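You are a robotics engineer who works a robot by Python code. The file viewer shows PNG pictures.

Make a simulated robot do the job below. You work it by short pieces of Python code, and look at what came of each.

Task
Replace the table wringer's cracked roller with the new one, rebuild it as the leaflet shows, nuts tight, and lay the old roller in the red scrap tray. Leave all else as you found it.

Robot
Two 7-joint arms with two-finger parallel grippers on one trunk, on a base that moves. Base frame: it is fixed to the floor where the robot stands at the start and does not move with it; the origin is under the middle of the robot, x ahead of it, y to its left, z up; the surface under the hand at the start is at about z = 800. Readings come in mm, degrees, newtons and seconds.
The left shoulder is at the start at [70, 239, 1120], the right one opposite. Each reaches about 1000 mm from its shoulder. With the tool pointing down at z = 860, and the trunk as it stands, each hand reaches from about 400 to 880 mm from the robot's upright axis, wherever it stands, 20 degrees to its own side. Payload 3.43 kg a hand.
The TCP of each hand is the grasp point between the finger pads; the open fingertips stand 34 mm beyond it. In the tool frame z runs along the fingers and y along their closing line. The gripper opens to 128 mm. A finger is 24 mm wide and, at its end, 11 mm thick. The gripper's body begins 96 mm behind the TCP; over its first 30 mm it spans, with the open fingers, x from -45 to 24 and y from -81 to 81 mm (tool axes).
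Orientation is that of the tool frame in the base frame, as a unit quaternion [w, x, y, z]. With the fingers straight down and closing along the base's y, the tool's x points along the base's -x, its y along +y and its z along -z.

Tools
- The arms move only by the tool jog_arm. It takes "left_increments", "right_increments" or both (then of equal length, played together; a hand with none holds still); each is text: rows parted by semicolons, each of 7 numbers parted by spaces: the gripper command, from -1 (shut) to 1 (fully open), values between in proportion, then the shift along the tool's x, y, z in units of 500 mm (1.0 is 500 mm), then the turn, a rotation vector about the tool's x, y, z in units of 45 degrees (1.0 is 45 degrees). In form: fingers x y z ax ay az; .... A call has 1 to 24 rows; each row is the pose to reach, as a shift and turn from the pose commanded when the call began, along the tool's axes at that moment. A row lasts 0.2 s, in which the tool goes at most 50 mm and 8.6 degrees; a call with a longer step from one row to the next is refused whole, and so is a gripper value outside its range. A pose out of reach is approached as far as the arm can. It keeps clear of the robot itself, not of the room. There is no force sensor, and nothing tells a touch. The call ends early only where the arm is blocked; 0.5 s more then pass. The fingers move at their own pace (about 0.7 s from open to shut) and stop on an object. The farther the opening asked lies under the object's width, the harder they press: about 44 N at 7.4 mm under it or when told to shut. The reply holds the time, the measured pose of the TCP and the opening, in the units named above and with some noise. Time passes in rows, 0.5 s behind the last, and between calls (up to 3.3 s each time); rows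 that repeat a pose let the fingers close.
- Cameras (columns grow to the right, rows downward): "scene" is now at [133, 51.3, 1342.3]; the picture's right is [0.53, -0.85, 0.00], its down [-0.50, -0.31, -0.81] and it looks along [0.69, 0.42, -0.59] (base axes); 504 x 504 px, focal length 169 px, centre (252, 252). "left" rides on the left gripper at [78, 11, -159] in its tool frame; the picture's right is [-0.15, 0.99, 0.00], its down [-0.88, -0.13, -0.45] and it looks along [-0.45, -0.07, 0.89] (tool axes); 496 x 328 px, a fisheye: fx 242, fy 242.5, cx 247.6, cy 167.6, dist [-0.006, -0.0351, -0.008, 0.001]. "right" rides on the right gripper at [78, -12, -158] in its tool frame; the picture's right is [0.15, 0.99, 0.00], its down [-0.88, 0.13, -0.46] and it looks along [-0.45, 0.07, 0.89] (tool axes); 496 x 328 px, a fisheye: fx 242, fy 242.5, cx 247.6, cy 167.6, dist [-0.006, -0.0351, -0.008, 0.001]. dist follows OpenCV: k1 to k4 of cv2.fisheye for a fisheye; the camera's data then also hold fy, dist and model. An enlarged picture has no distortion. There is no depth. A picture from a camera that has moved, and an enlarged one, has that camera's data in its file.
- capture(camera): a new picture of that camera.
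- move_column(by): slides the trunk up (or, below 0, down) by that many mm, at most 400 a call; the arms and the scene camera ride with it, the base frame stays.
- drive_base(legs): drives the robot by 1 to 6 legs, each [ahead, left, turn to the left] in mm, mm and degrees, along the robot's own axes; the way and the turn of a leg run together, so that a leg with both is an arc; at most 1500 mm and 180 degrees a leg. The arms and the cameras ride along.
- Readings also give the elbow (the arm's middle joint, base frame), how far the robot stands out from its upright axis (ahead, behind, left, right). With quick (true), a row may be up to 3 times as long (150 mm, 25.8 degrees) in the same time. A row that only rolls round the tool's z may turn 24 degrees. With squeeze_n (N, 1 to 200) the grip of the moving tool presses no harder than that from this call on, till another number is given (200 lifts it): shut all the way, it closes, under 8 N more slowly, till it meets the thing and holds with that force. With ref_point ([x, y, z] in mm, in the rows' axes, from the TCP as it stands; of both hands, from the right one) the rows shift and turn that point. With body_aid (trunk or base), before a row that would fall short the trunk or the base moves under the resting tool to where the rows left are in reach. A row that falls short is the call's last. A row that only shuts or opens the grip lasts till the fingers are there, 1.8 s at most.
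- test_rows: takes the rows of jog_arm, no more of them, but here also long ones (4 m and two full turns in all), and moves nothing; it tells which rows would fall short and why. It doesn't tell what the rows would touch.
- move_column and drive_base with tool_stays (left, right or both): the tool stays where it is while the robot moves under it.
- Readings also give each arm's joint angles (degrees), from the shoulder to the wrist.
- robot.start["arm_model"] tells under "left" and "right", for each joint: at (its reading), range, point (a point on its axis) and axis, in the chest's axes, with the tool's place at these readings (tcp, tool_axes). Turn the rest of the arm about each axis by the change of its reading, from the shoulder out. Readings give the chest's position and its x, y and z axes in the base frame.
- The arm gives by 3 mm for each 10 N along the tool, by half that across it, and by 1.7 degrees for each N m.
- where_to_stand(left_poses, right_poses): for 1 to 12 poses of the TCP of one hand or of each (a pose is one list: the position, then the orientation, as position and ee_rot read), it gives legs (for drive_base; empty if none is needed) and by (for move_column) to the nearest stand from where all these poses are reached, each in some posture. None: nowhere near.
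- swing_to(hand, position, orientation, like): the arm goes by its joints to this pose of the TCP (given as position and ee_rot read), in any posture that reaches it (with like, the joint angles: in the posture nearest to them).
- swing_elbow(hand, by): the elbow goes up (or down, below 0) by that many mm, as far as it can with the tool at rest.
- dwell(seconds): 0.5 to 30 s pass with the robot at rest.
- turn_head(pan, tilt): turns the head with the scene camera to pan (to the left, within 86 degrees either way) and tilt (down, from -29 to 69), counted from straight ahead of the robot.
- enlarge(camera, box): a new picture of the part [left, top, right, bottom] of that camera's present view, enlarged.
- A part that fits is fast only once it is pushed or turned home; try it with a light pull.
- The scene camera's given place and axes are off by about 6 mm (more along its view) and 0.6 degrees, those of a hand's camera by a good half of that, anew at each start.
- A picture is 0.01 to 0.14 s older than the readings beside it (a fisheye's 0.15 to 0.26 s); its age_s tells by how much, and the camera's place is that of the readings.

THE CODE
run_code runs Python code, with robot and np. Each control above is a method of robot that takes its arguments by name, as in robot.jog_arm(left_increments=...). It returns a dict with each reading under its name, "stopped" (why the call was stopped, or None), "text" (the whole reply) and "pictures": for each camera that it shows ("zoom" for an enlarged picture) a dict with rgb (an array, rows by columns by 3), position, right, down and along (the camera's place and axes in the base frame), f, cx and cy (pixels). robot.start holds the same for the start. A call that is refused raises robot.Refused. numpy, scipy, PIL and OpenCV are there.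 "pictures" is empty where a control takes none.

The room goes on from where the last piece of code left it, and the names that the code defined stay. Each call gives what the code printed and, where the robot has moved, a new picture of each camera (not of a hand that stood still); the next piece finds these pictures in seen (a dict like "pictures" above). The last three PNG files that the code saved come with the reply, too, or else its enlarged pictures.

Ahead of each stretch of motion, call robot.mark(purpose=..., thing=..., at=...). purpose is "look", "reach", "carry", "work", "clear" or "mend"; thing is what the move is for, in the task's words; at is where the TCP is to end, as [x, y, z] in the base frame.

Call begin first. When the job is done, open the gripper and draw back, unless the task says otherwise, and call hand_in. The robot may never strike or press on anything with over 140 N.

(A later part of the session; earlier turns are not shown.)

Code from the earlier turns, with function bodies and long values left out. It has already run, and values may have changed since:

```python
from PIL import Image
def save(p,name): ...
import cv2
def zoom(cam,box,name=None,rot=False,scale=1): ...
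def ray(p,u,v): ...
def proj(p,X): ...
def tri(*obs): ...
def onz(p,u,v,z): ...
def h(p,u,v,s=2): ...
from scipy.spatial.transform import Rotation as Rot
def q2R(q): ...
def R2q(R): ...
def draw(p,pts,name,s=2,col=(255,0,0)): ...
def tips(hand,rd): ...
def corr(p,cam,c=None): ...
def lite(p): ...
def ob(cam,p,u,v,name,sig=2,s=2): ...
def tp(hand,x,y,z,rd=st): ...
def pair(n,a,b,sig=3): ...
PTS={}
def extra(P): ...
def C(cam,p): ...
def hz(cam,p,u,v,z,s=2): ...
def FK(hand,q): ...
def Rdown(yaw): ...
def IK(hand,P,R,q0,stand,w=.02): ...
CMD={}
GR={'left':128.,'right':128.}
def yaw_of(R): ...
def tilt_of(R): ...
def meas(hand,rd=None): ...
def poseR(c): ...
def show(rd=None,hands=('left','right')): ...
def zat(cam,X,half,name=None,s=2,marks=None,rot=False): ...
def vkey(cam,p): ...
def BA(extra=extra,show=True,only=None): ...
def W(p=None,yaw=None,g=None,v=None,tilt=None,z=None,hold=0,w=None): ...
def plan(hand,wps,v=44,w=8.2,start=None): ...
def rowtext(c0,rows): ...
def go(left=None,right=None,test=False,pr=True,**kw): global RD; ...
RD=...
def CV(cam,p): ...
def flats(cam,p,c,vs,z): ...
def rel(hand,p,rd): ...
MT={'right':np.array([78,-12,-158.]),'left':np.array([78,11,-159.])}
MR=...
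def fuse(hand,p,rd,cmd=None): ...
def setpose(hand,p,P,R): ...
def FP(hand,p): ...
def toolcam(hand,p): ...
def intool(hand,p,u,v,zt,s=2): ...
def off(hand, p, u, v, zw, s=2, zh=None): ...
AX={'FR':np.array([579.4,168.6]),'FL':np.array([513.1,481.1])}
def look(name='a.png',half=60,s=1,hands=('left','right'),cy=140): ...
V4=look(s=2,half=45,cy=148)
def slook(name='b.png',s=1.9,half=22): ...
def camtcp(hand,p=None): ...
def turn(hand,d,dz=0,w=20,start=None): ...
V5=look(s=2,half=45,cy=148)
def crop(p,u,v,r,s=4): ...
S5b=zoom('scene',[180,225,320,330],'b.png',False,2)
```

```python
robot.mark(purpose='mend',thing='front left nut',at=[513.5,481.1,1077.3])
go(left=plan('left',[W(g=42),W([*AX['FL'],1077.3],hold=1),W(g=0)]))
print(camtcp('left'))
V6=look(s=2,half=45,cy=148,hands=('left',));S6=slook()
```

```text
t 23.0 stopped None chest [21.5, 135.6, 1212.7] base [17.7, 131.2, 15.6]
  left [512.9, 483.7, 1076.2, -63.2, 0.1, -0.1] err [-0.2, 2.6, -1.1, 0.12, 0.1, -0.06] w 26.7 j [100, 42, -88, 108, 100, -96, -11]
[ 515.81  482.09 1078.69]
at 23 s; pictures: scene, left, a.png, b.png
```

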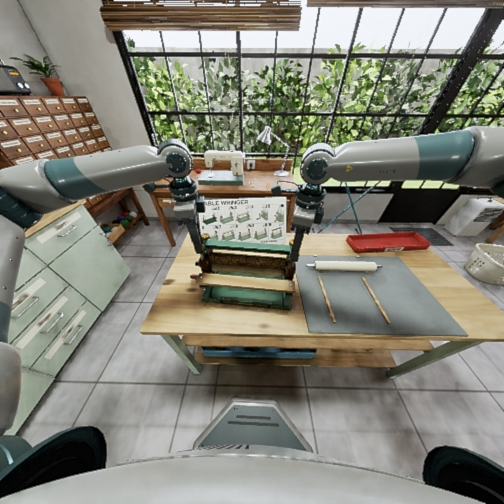

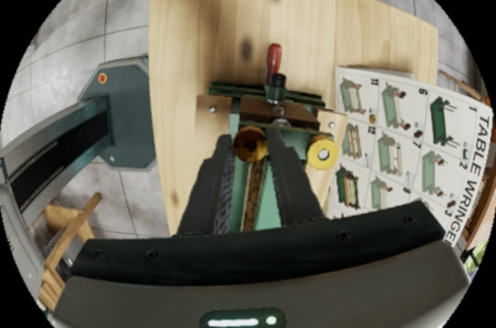

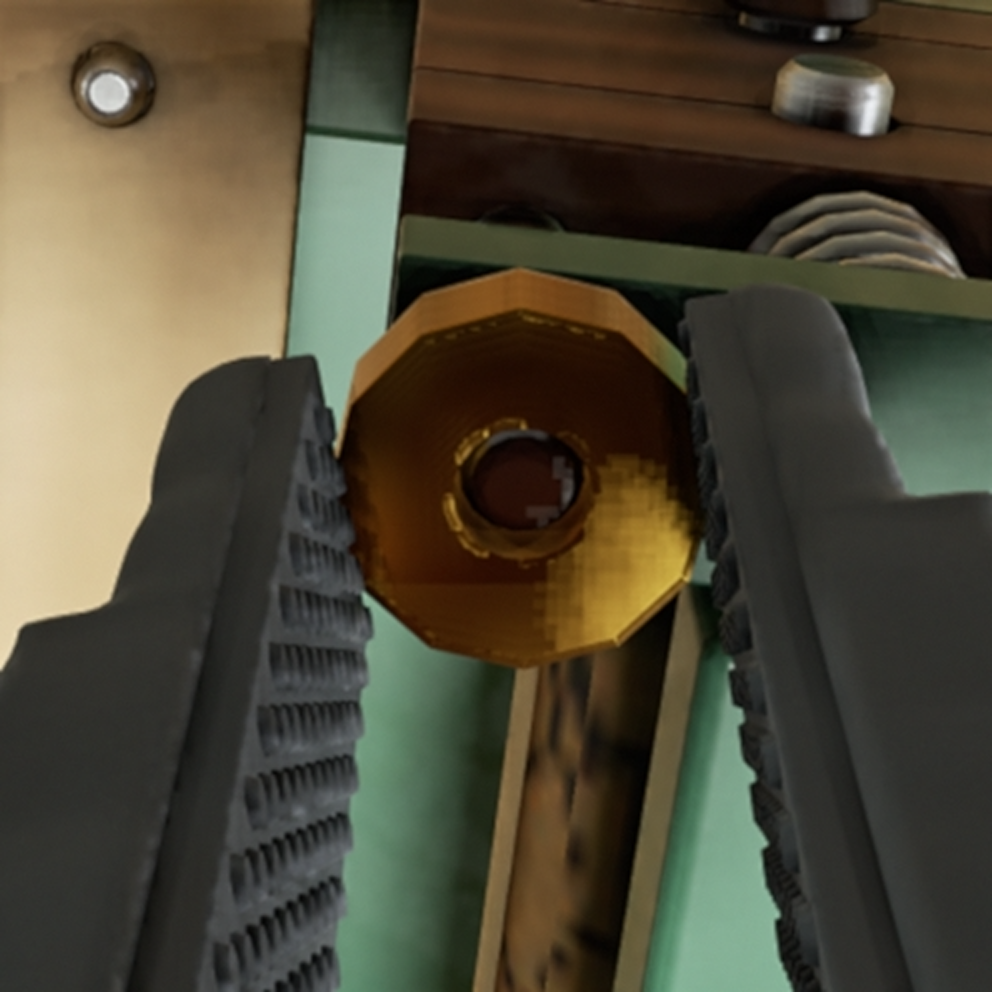

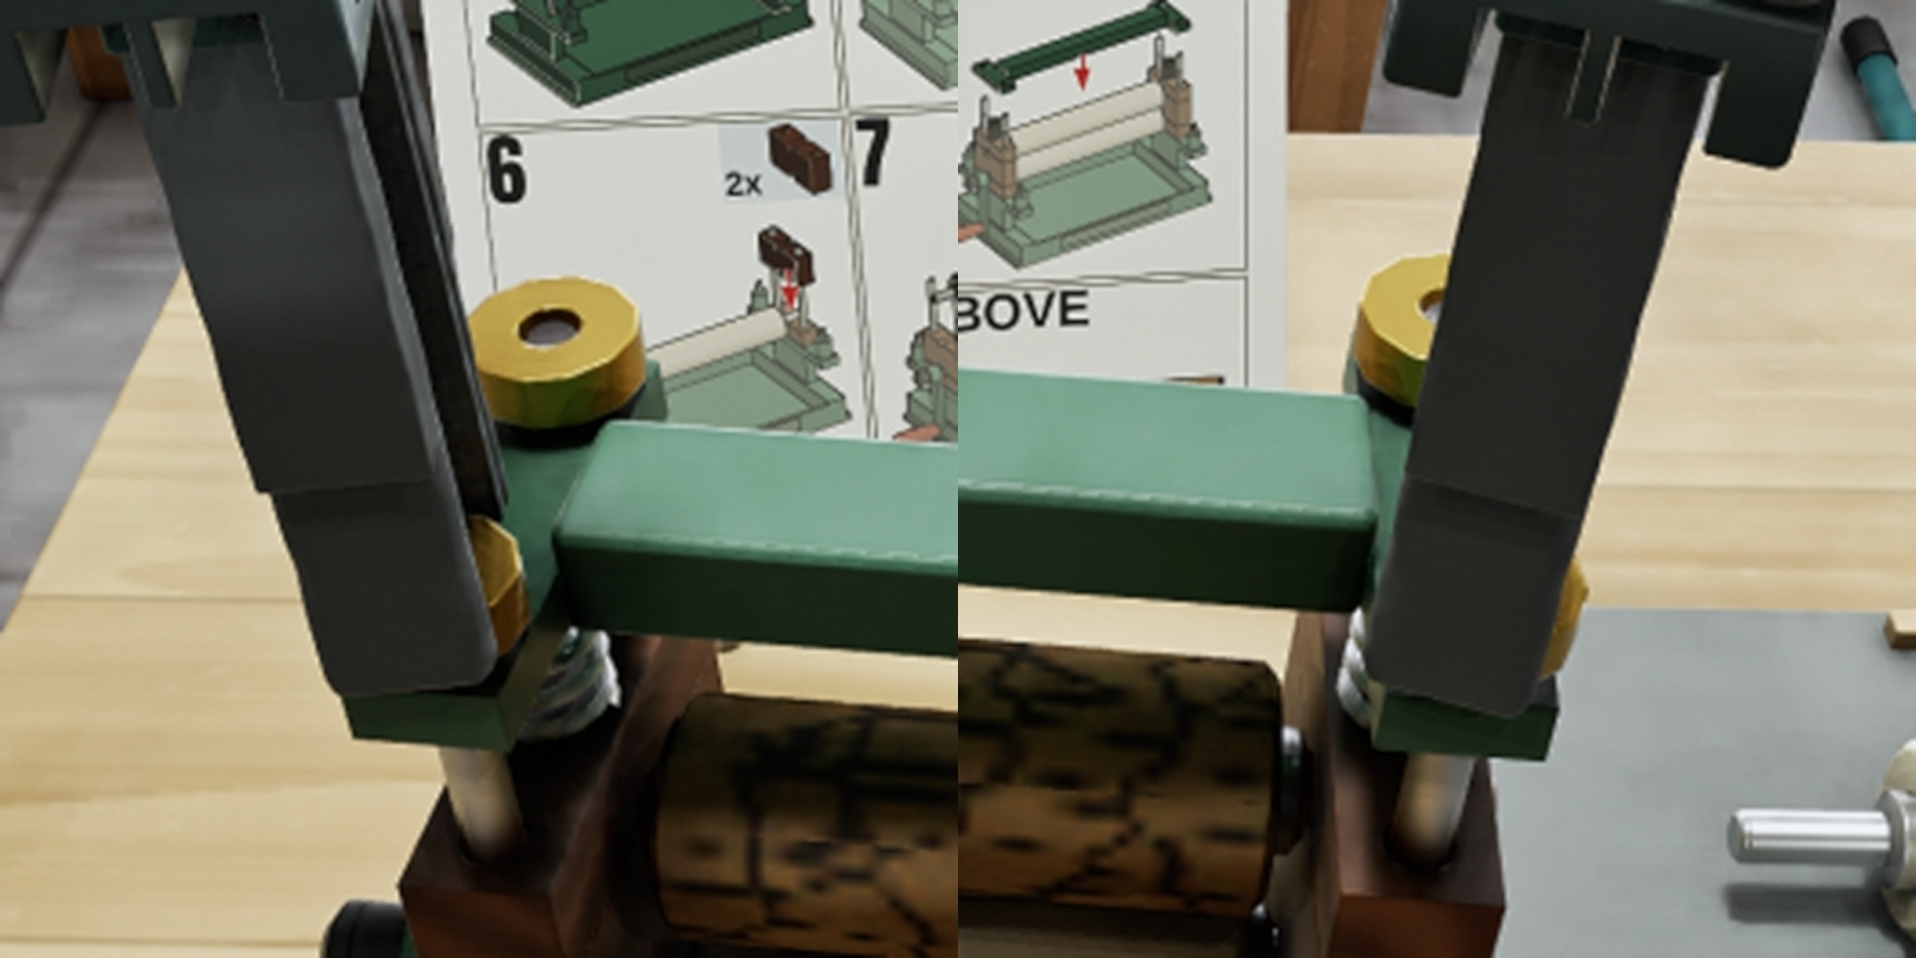

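```python
robot.mark(purpose='work',thing='front nuts',at=[579.4,168.6,1077.5])
go(left=turn('left',165,.8,w=19),right=turn('right',160,2.5,w=19),quick=True)
print(camtcp('left'),camtcp('right'))
V7=look(s=2,half=45,cy=148);S7=slook()
```

```text
t 25.5 stopped None chest [20.0, 135.0, 1212.7] base [17.6, 131.2, 15.6]
  left [514.5, 482.0, 1077.6, 101.9, -0.1, 0.1] err [1.4, 0.9, -0.5, 0.16, -0.09, 0.07] w 26.7 j [108, 41, -99, 108, 104, -89, 152]
  right [577.4, 167.7, 1078.0, 66.6, -0.4, 0.2] err [-2.0, -0.9, 0.7, -0.11, -0.38, 0.16] w 27.0 j [102, 32, -90, 109, -78, 92, -154]
[ 515.65  481.57 1078.34] [ 576.2   167.59 1076.5 ]
at 26 s; pictures: scene, right, left, a.png, b.png
```

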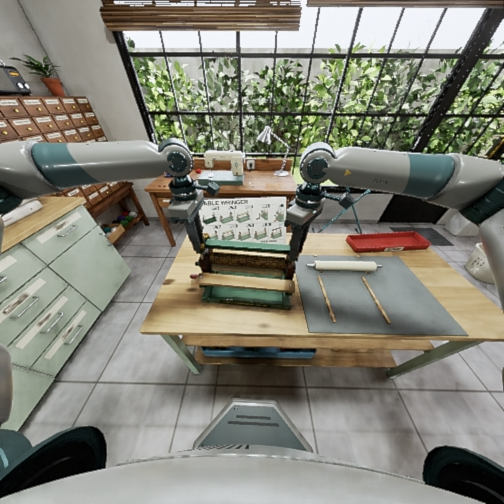

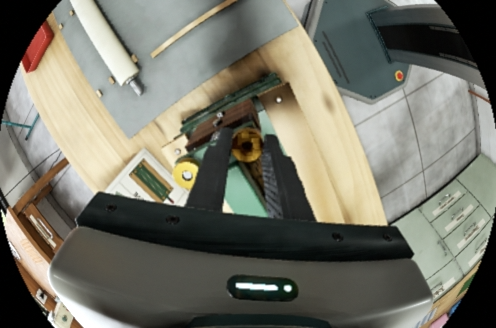

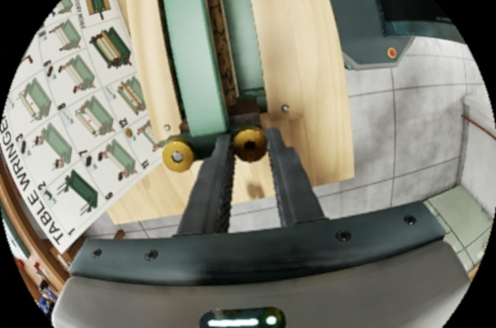

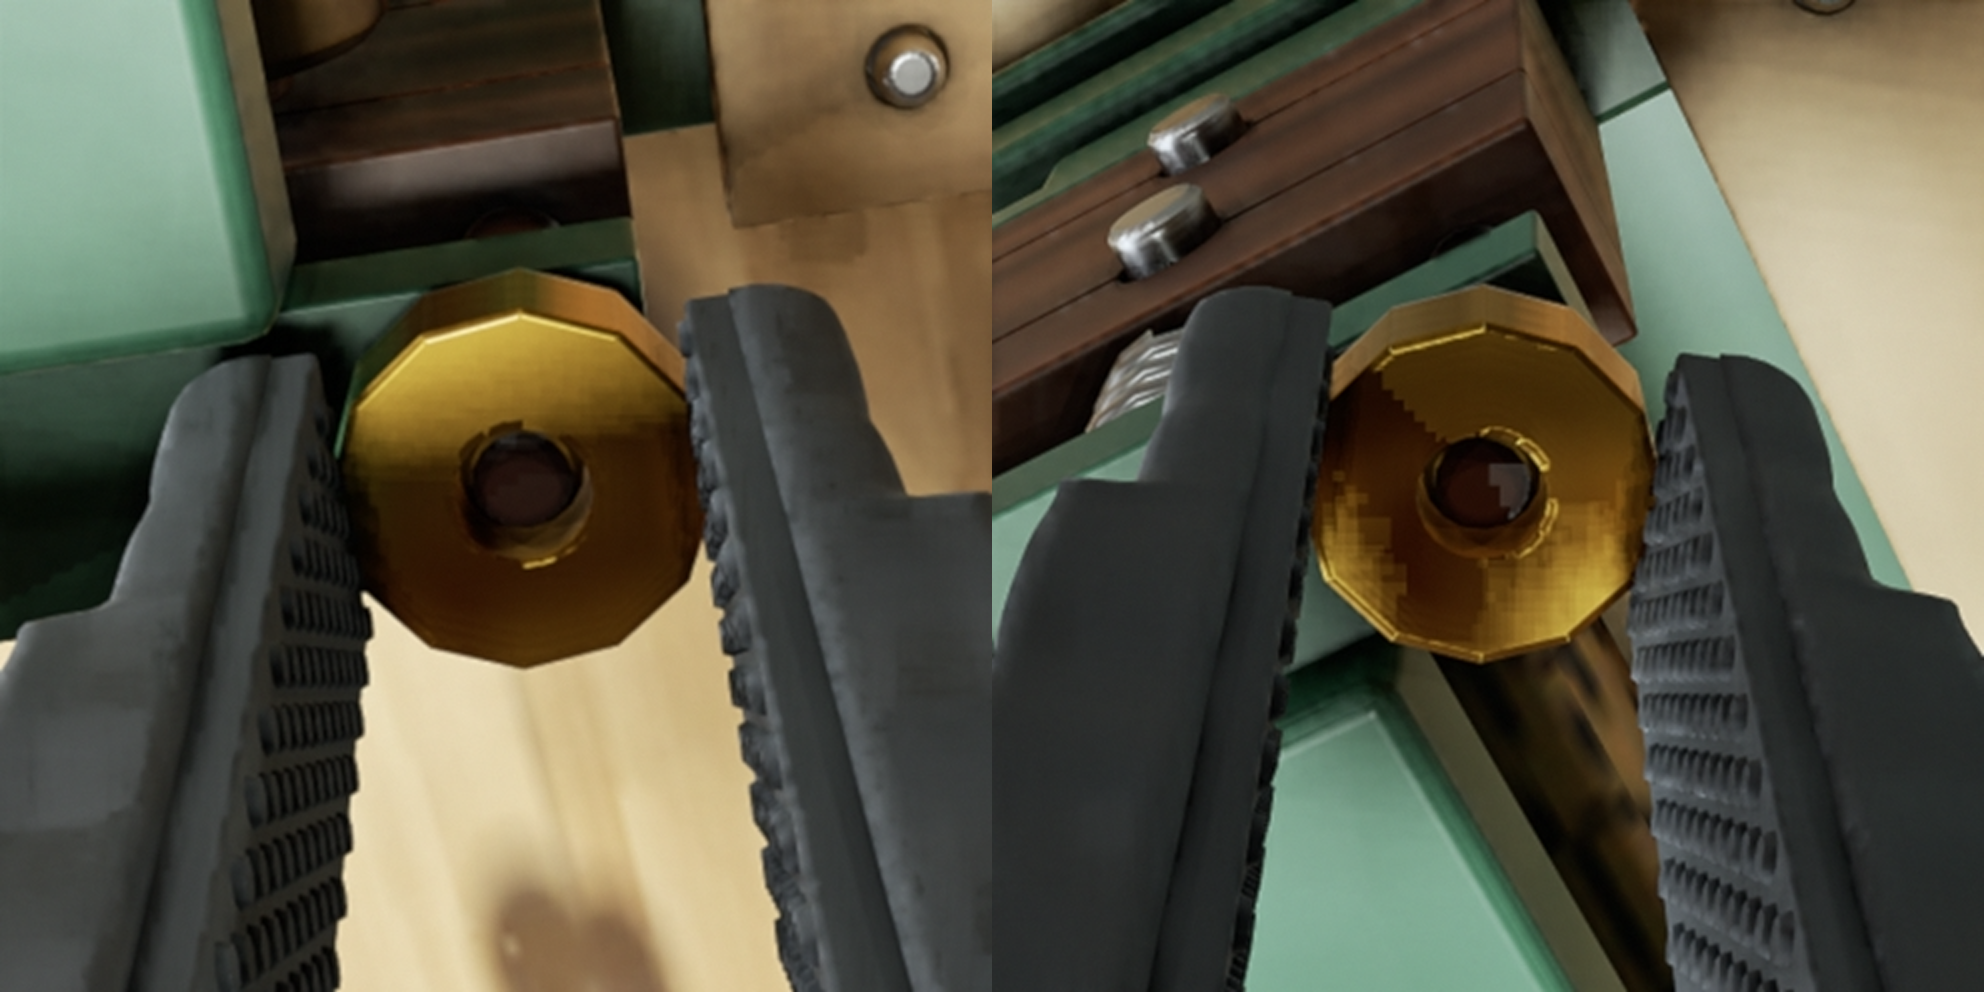

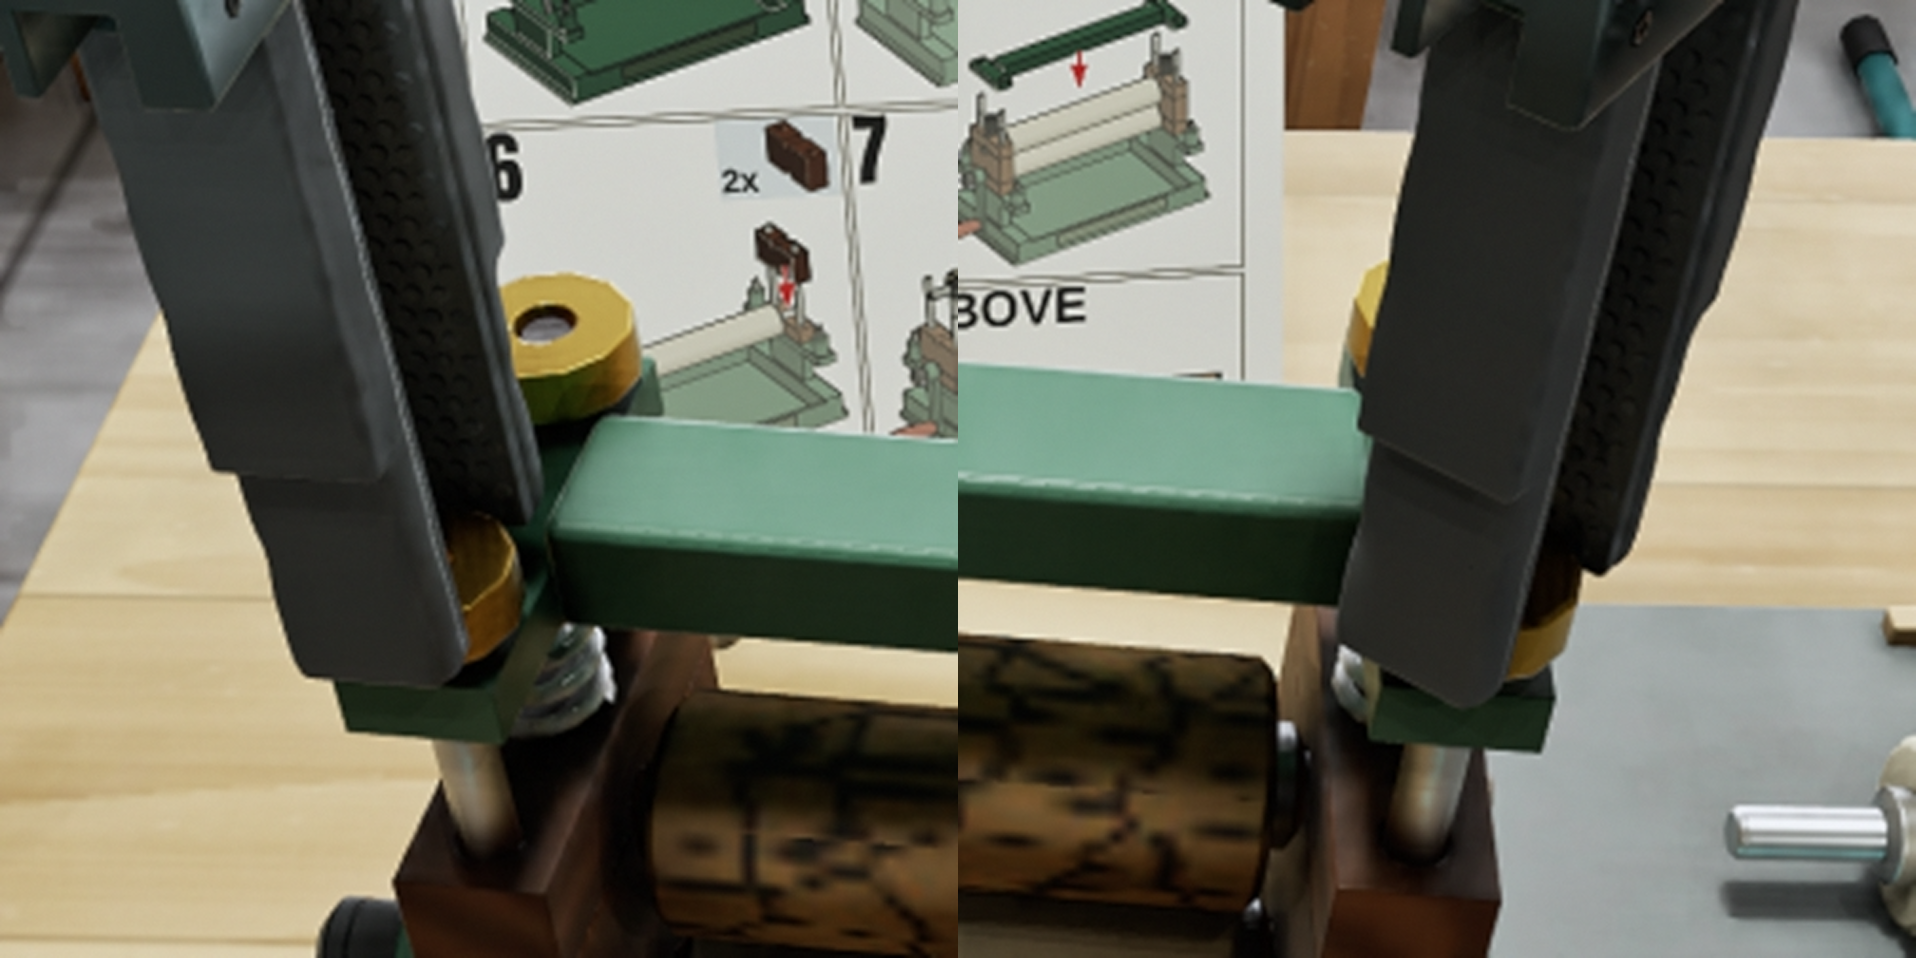

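```python
YR={'left':(-216,114),'right':(-255,75)}
ZOFF={'left':0.,'right':-.3}
def stroke_rows(hand,key,z,sgn=1,dz=1.4,gopen=40,deg=None):
    a,b=YR[hand] if sgn>0 else YR[hand][::-1]
    if deg is not None:b=a+sgn*deg
    z=z+ZOFF[hand];c=np.r_[CMD[hand],GR[hand]]
    back=plan(hand,[W(g=gopen),W([*AX[key],z+1.5],yaw=(c[3]+a)/2),W([*AX[key],z],yaw=a,hold=1),W(g=0)],w=23.5)
    fwd=plan(hand,[W(yaw=b,z=z+dz)],w=23.5,start=back[-1])
    return back,fwd
def stroke(keys,z,**kw):
    R_={hd:stroke_rows(hd,k,z[hd] if isinstance(z,dict) else z,**kw) for hd,k in keys.items()}
    go(**{hd:R_[hd][0] for hd in R_},quick=True,pr=False);w0={hd:RD[hd+'_grip_width'] for hd in R_};m0={hd:meas(hd)[2] for hd in R_}
    go(**{hd:R_[hd][1] for hd in R_},quick=True);print('   at grip',w0,m0,'cam z',{hd:round(camtcp(hd)[2],1) for hd in R_})
FRONT={'left':'FL','right':'FR'};BACK={'left':'BL','right':'BR'}
stroke(FRONT,1077.8,dz=2.5)
V8=look(s=2,half=45,cy=148);S8=slook()
```

```text
t 33.4 stopped None chest [22.4, 136.9, 1212.5] base [17.6, 131.2, 15.6]
  left [513.0, 482.7, 1080.4, 114.2, 0.2, 0.1] err [-0.1, 1.6, 0.1, 0.24, 0.22, 0.13] w 26.7 j [109, 41, -100, 108, 104, -88, 164]
  right [578.0, 167.8, 1078.0, 74.8, -0.2, 0.1] err [-1.4, -0.8, -2.0, -0.21, -0.23, 0.11] w 26.8 j [102, 32, -89, 109, -78, 94, -162]
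   at grip {'left': 26.8, 'right': 27.6} {'left': np.float64(1078.2), 'right': np.float64(1076.9)} cam z {'left': np.float64(1081.5), 'right': np.float64(1079.6)}
at 33 s; pictures: scene, right, left, a.png, b.png
```

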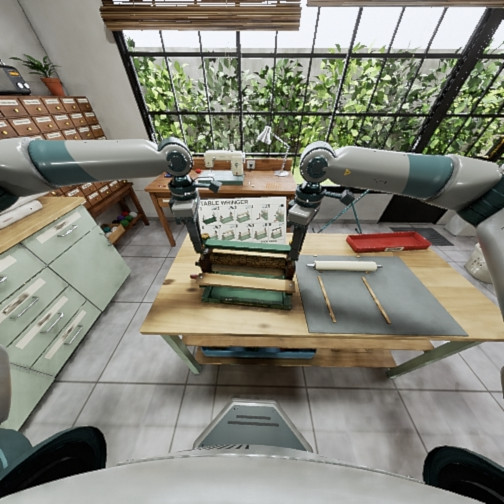

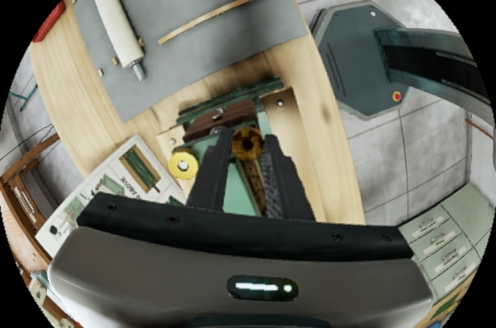

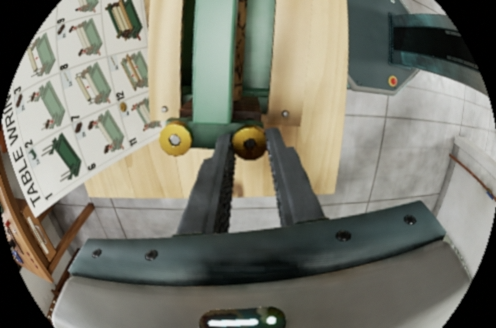

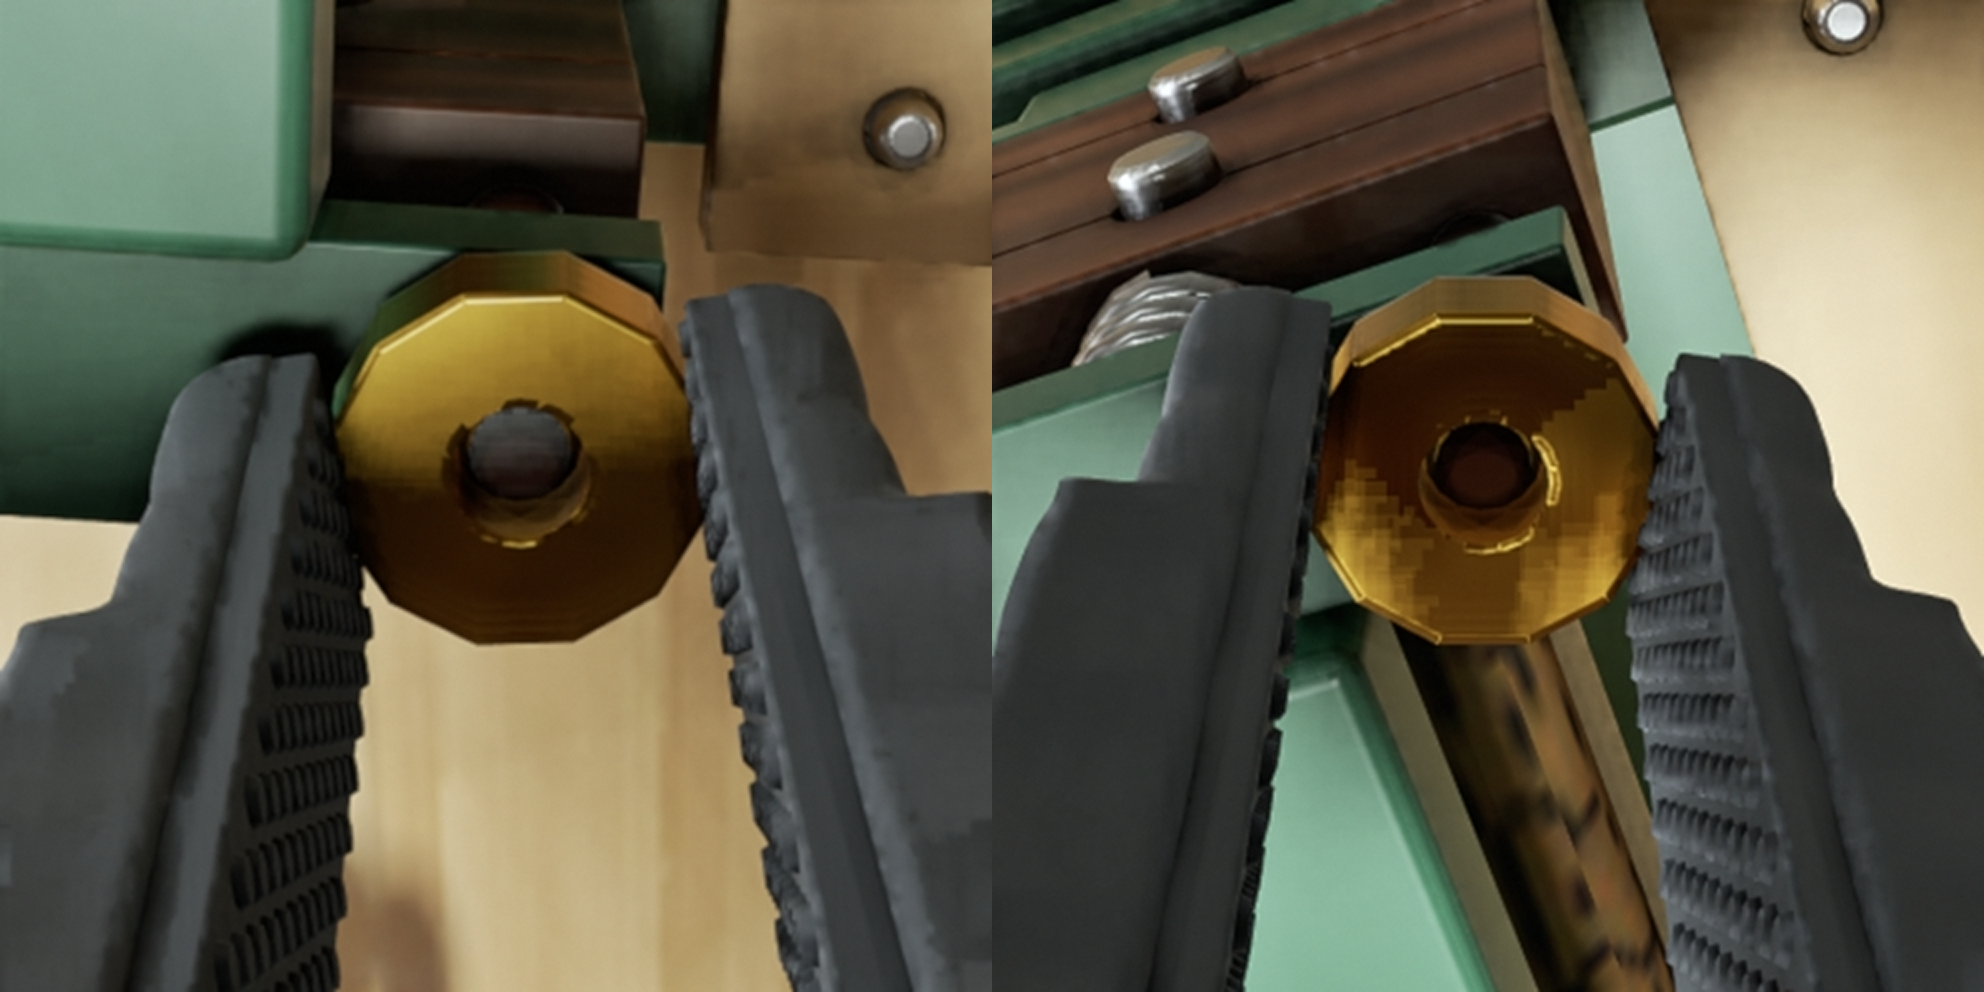

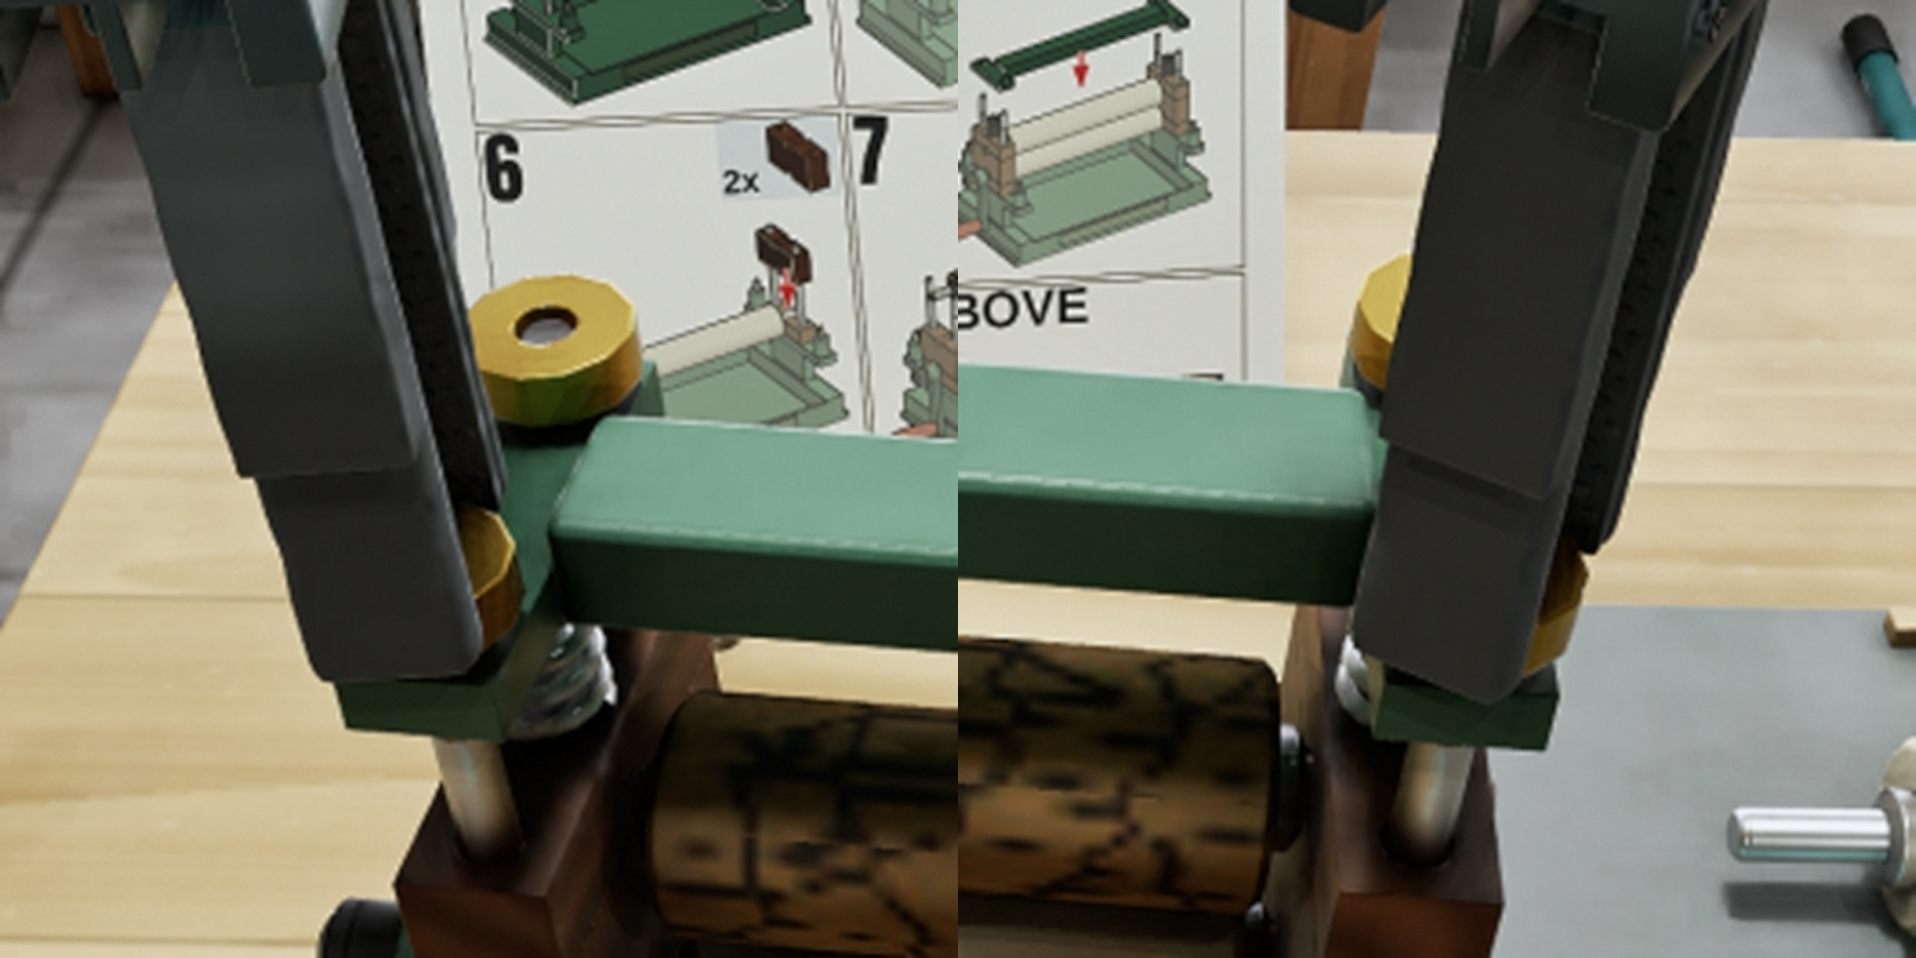

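```python
stroke(FRONT,1077.8,dz=4.5)
V9=look(s=1.5,half=40,cy=146)
```

```text
t 41.5 stopped None chest [22.9, 136.6, 1213.5] base [17.6, 131.3, 15.6]
  left [513.4, 482.6, 1078.2, 114.3, 0.2, 0.0] err [0.3, 1.5, -4.1, 0.34, 0.16, 0.03] w 28.4 j [109, 41, -100, 108, 104, -88, 165]
  right [579.1, 169.5, 1078.2, 75.2, -0.5, 0.2] err [-0.3, 0.9, -3.8, 0.21, -0.46, 0.22] w 28.4 j [101, 32, -89, 109, -78, 94, -162]
   at grip {'left': 28.4, 'right': 28.4} {'left': np.float64(1076.9), 'right': np.float64(1076.6)} cam z {'left': np.float64(1079.2), 'right': np.float64(1079.1)}
at 42 s; pictures: scene, a.png
```

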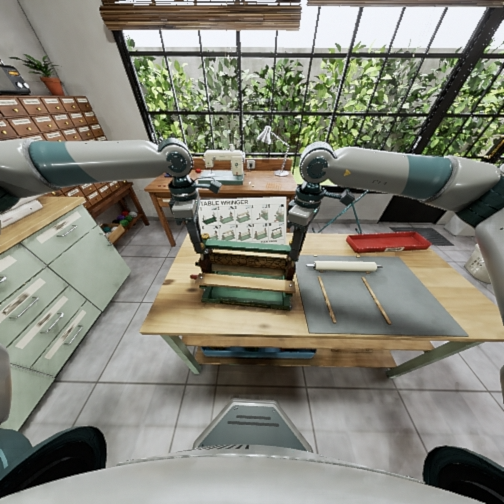

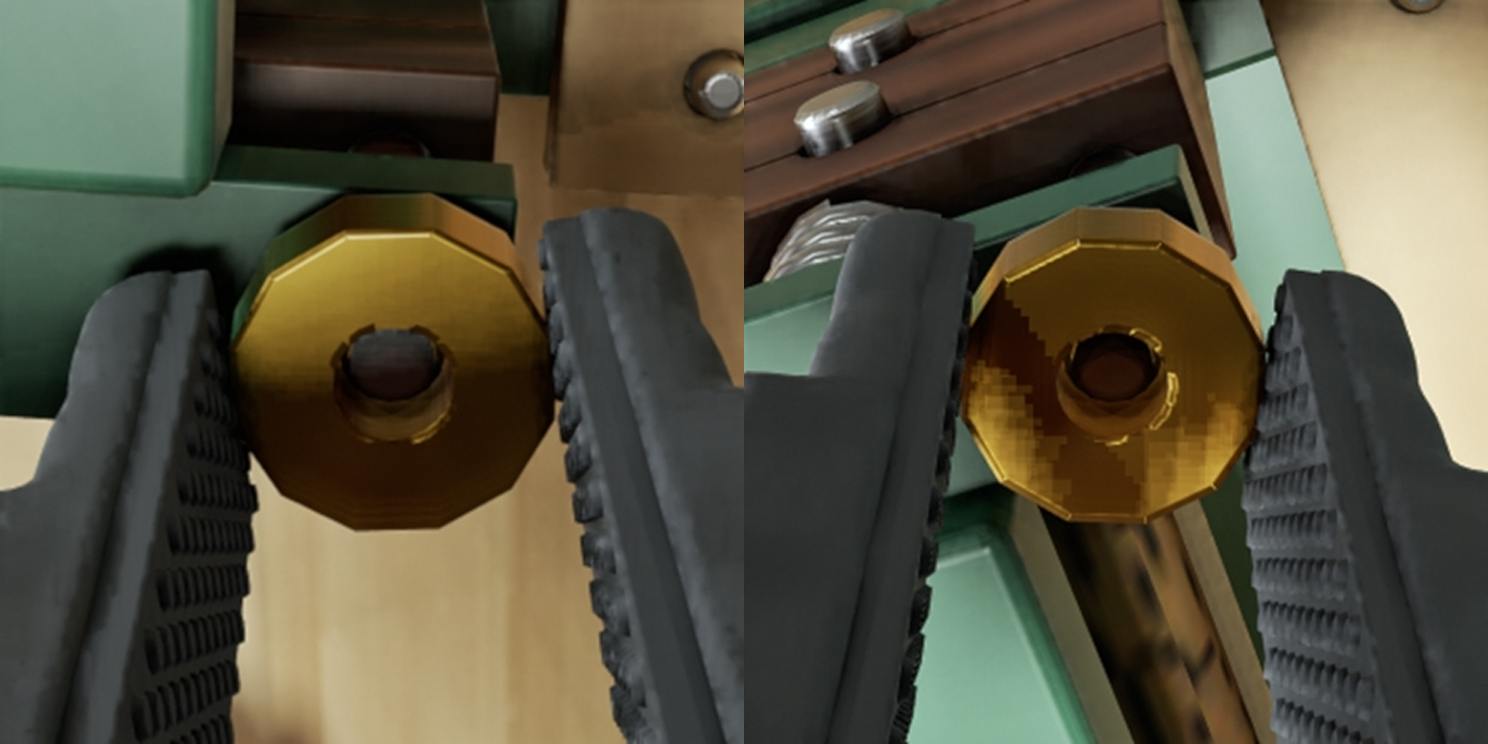

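```python
def zerr(hd): return (meas(hd)[2]+camtcp(hd)[2])/2-CMD[hd][2]
NS=3
for i in range(2):
    stroke(FRONT,1078.3+i,dz=5);NS+=1
    e={hd:round(zerr(hd),1) for hd in FRONT};print(NS,e)
    if max(e.values())>-1.6:break
V9=look(s=1.5,half=40,cy=146);S9=slook()
```

```text
t 49.6 stopped None chest [23.0, 136.1, 1215.1] base [17.6, 131.2, 15.6]
  left [512.9, 481.9, 1078.4, 113.9, 0.3, -0.0] err [-0.2, 0.8, -4.9, -0.08, 0.25, -0.03] w 28.6 j [109, 41, -100, 108, 104, -88, 164]
  right [578.0, 166.0, 1079.6, 75.2, -0.1, 0.2] err [-1.4, -2.6, -3.4, 0.21, -0.14, 0.18] w 28.8 j [101, 32, -88, 110, -79, 94, -162]
   at grip {'left': 28.4, 'right': 28.8} {'left': np.float64(1077.1), 'right': np.float64(1077.4)} cam z {'left': np.float64(1079.5), 'right': np.float64(1078.7)}
4 {'left': np.float64(-4.4), 'right': np.float64(-3.8)}
t 57.7 stopped None chest [22.5, 135.6, 1215.1] base [17.7, 131.3, 15.6]
  left [513.5, 481.8, 1084.9, 114.3, 0.3, -0.2] err [0.4, 0.7, 0.6, 0.34, 0.29, -0.19] w 26.6 j [109, 41, -100, 108, 104, -89, 165]
  right [577.7, 166.4, 1083.7, 75.0, -0.1, 0.3] err [-1.7, -2.2, -0.3, 0.05, -0.12, 0.34] w 26.8 j [101, 32, -88, 109, -78, 94, -162]
   at grip {'left': 26.7, 'right': 26.8} {'left': np.float64(1078.2), 'right': np.float64(1079.7)} cam z {'left': np.float64(1085.1), 'right': np.float64(1083.9)}
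5 {'left': np.float64(0.7), 'right': np.float64(-0.2)}
at 58 s; pictures: scene, right, left, a.png, b.png
```

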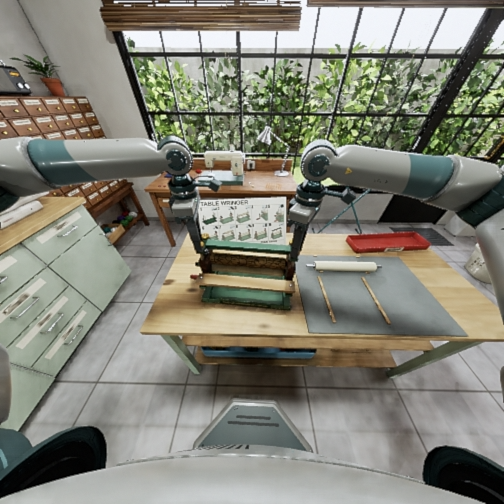

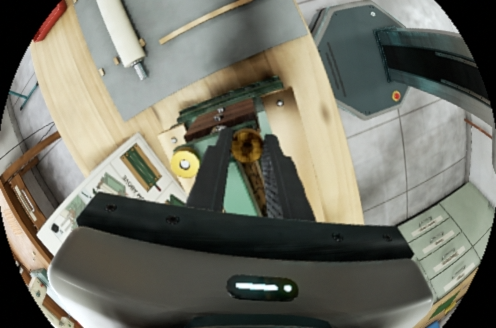

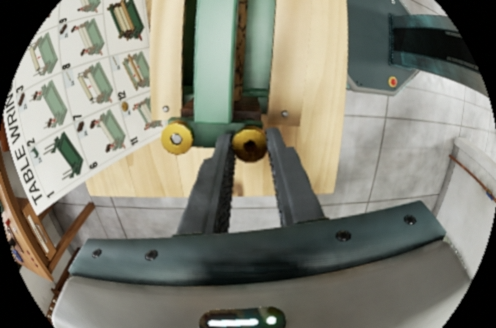

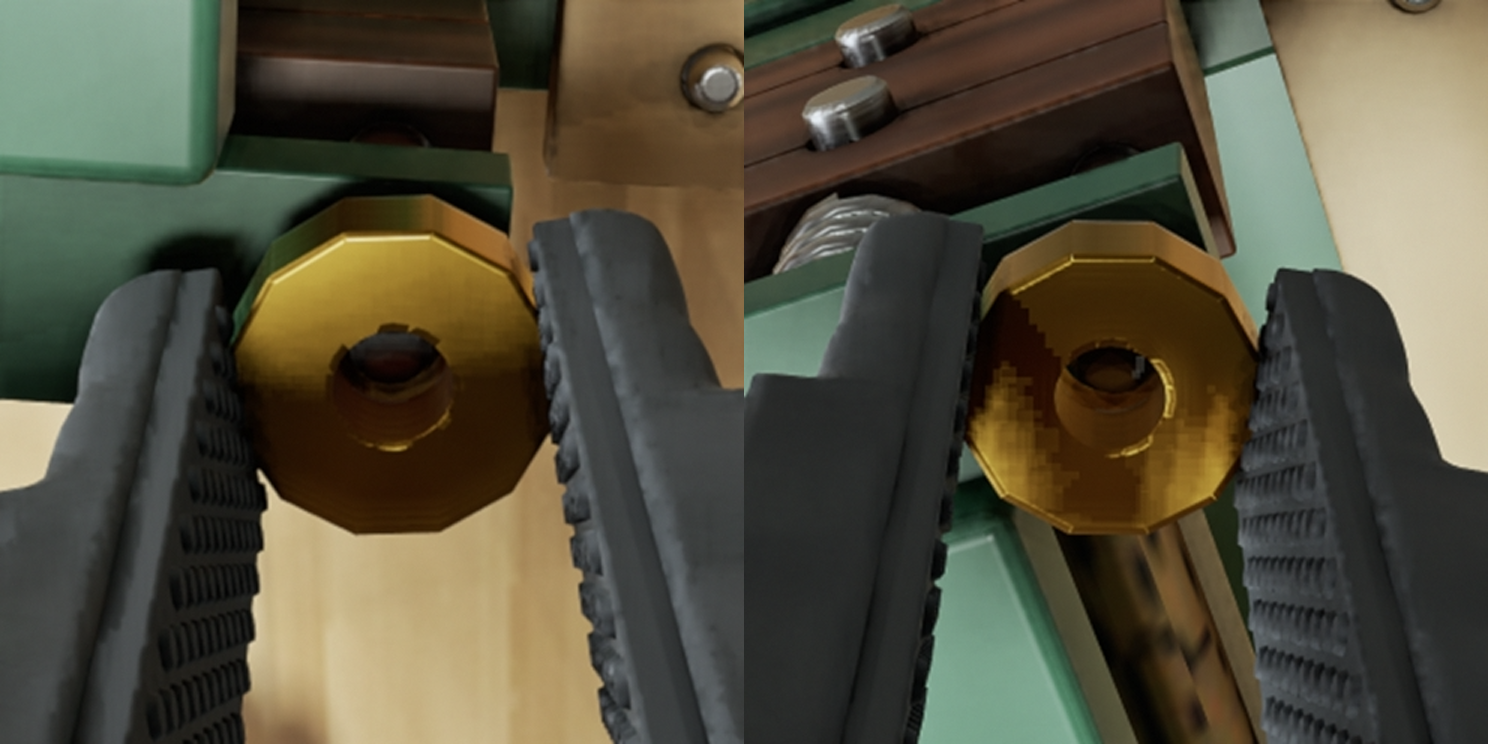

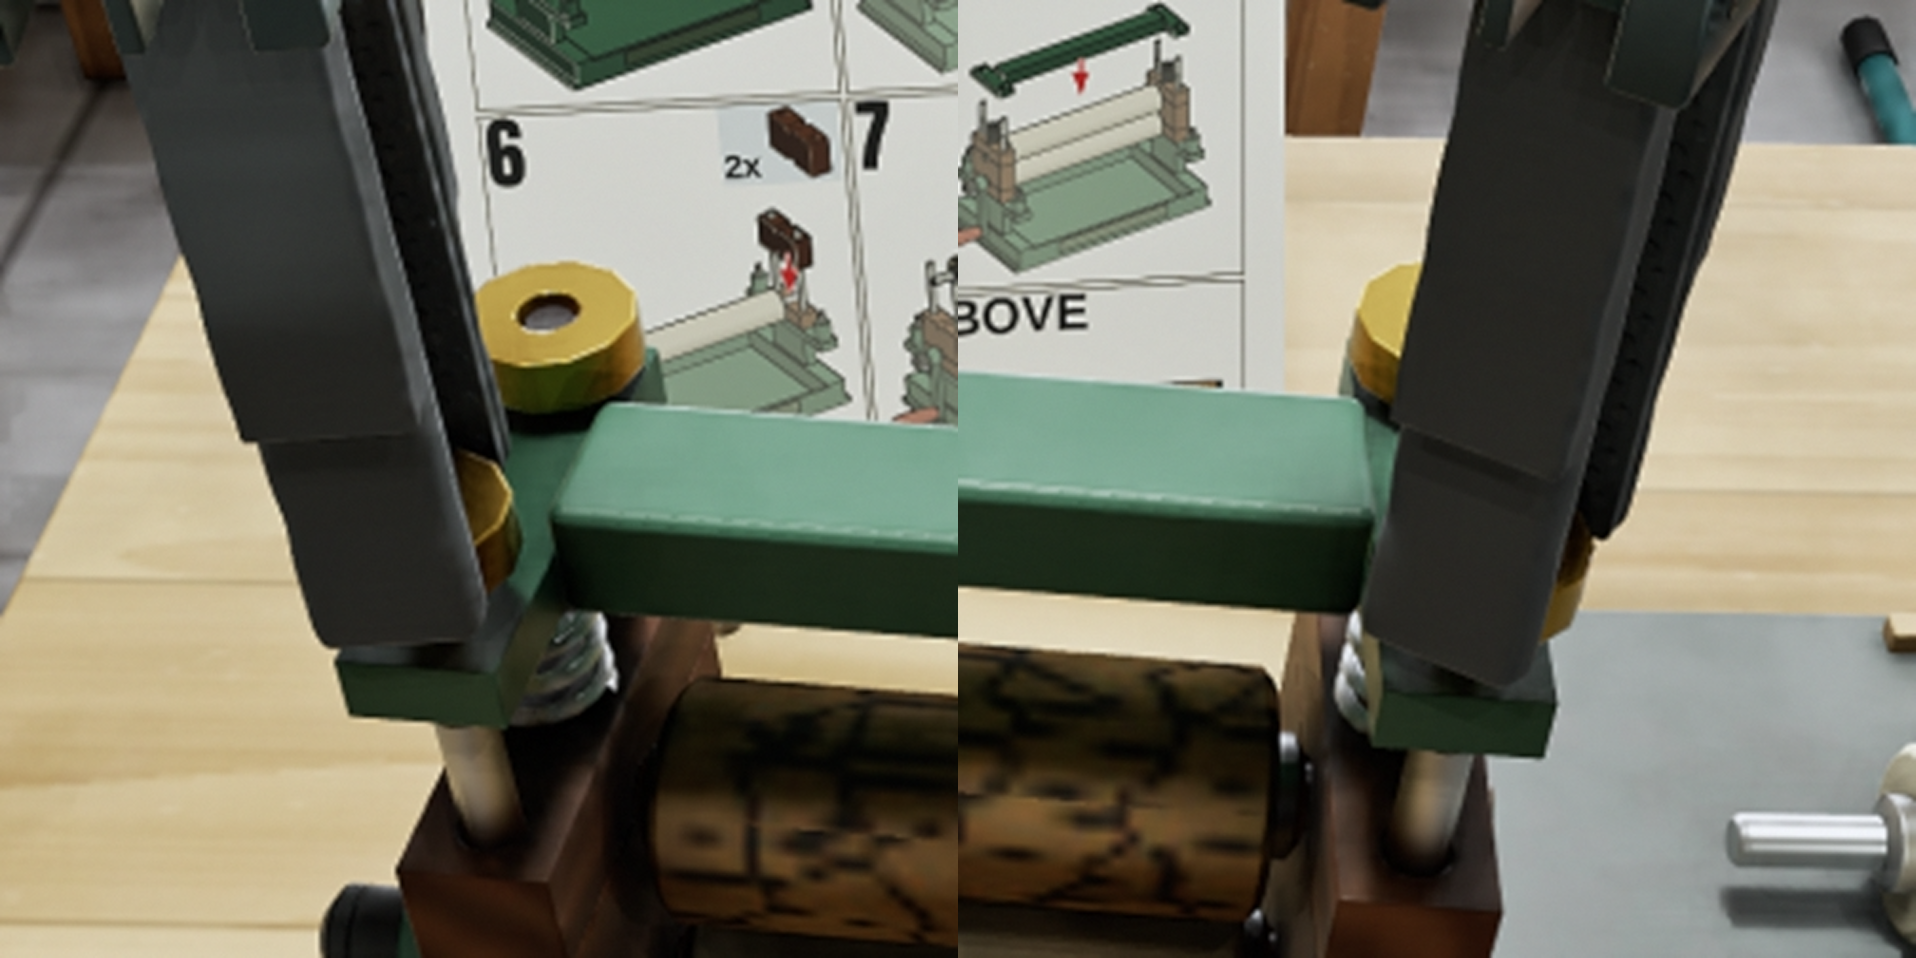

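```python
ca,sa=np.cos(np.radians(17.3)),np.sin(np.radians(17.3))
def T(a,b): return [a*ca-b*sa,a*sa+b*ca]
SPOT={'FL':[385.,555.],'BL':[415.,615.],'FR':T(510,-230),'BR':T(575,-240)}
ZS={'left':799.5,'right':802.8}
print(SPOT)
robot.mark(purpose='carry',thing='front nuts',at=[*SPOT['FR'],846])
def nut_out(hd,k,yaw,below=43.):
    y0=CMD[hd][3];z=ZS[hd]+below
    return plan(hd,[W(z=1108,v=16),W([*(np.array(SPOT[k])*.8+AX[k]*.2),1095],yaw=y0*.55+yaw*.45),W([*SPOT[k],1040],yaw=y0*.35+yaw*.65),W(z=z+30,yaw=yaw),W(z=z+8,v=22)],w=17)
go(left=nut_out('left','FL',-45),right=nut_out('right','FR',-95),quick=True)
V10=look(s=2,half=50,cy=146)
def szoom(X,half=20,name='b.png',s=2,marks=None):
    return zat('scene',X,half,name,s,marks)
A=szoom([*SPOT['FL'],815],20,None);B=szoom([*SPOT['FR'],815],20,None)
Image.fromarray(np.hstack([cv2.resize(o['rgb'],None,fx=1.5,fy=1.5,interpolation=cv2.INTER_CUBIC) for o in(A,B)])).save('b.png')
```

```text
{'FL': [385.0, 555.0], 'BL': [415.0, 615.0], 'FR': [np.float64(555.3242287843175), np.float64(-67.93379810597256)], 'BR': [np.float64(620.3574294927772), np.float64(-58.152039285944454)]}
t 61.7 stopped None chest [20.8, 134.3, 1212.3] base [17.6, 131.2, 15.6]
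  left [388.4, 553.8, 849.0, -44.8, 0.0, 0.1] err [3.4, -1.2, -1.5, 0.23, 0.04, 0.11] w 26.6 j [83, 60, -104, 125, 76, -76, 7]
  right [556.3, -69.1, 854.3, -94.9, -0.1, 0.1] err [0.98, -1.17, 0.5, 0.06, -0.08, 0.08] w 26.8 j [87, 64, -107, 124, -103, 74, -7]
at 62 s; pictures: scene, right, left, a.png, b.png
```

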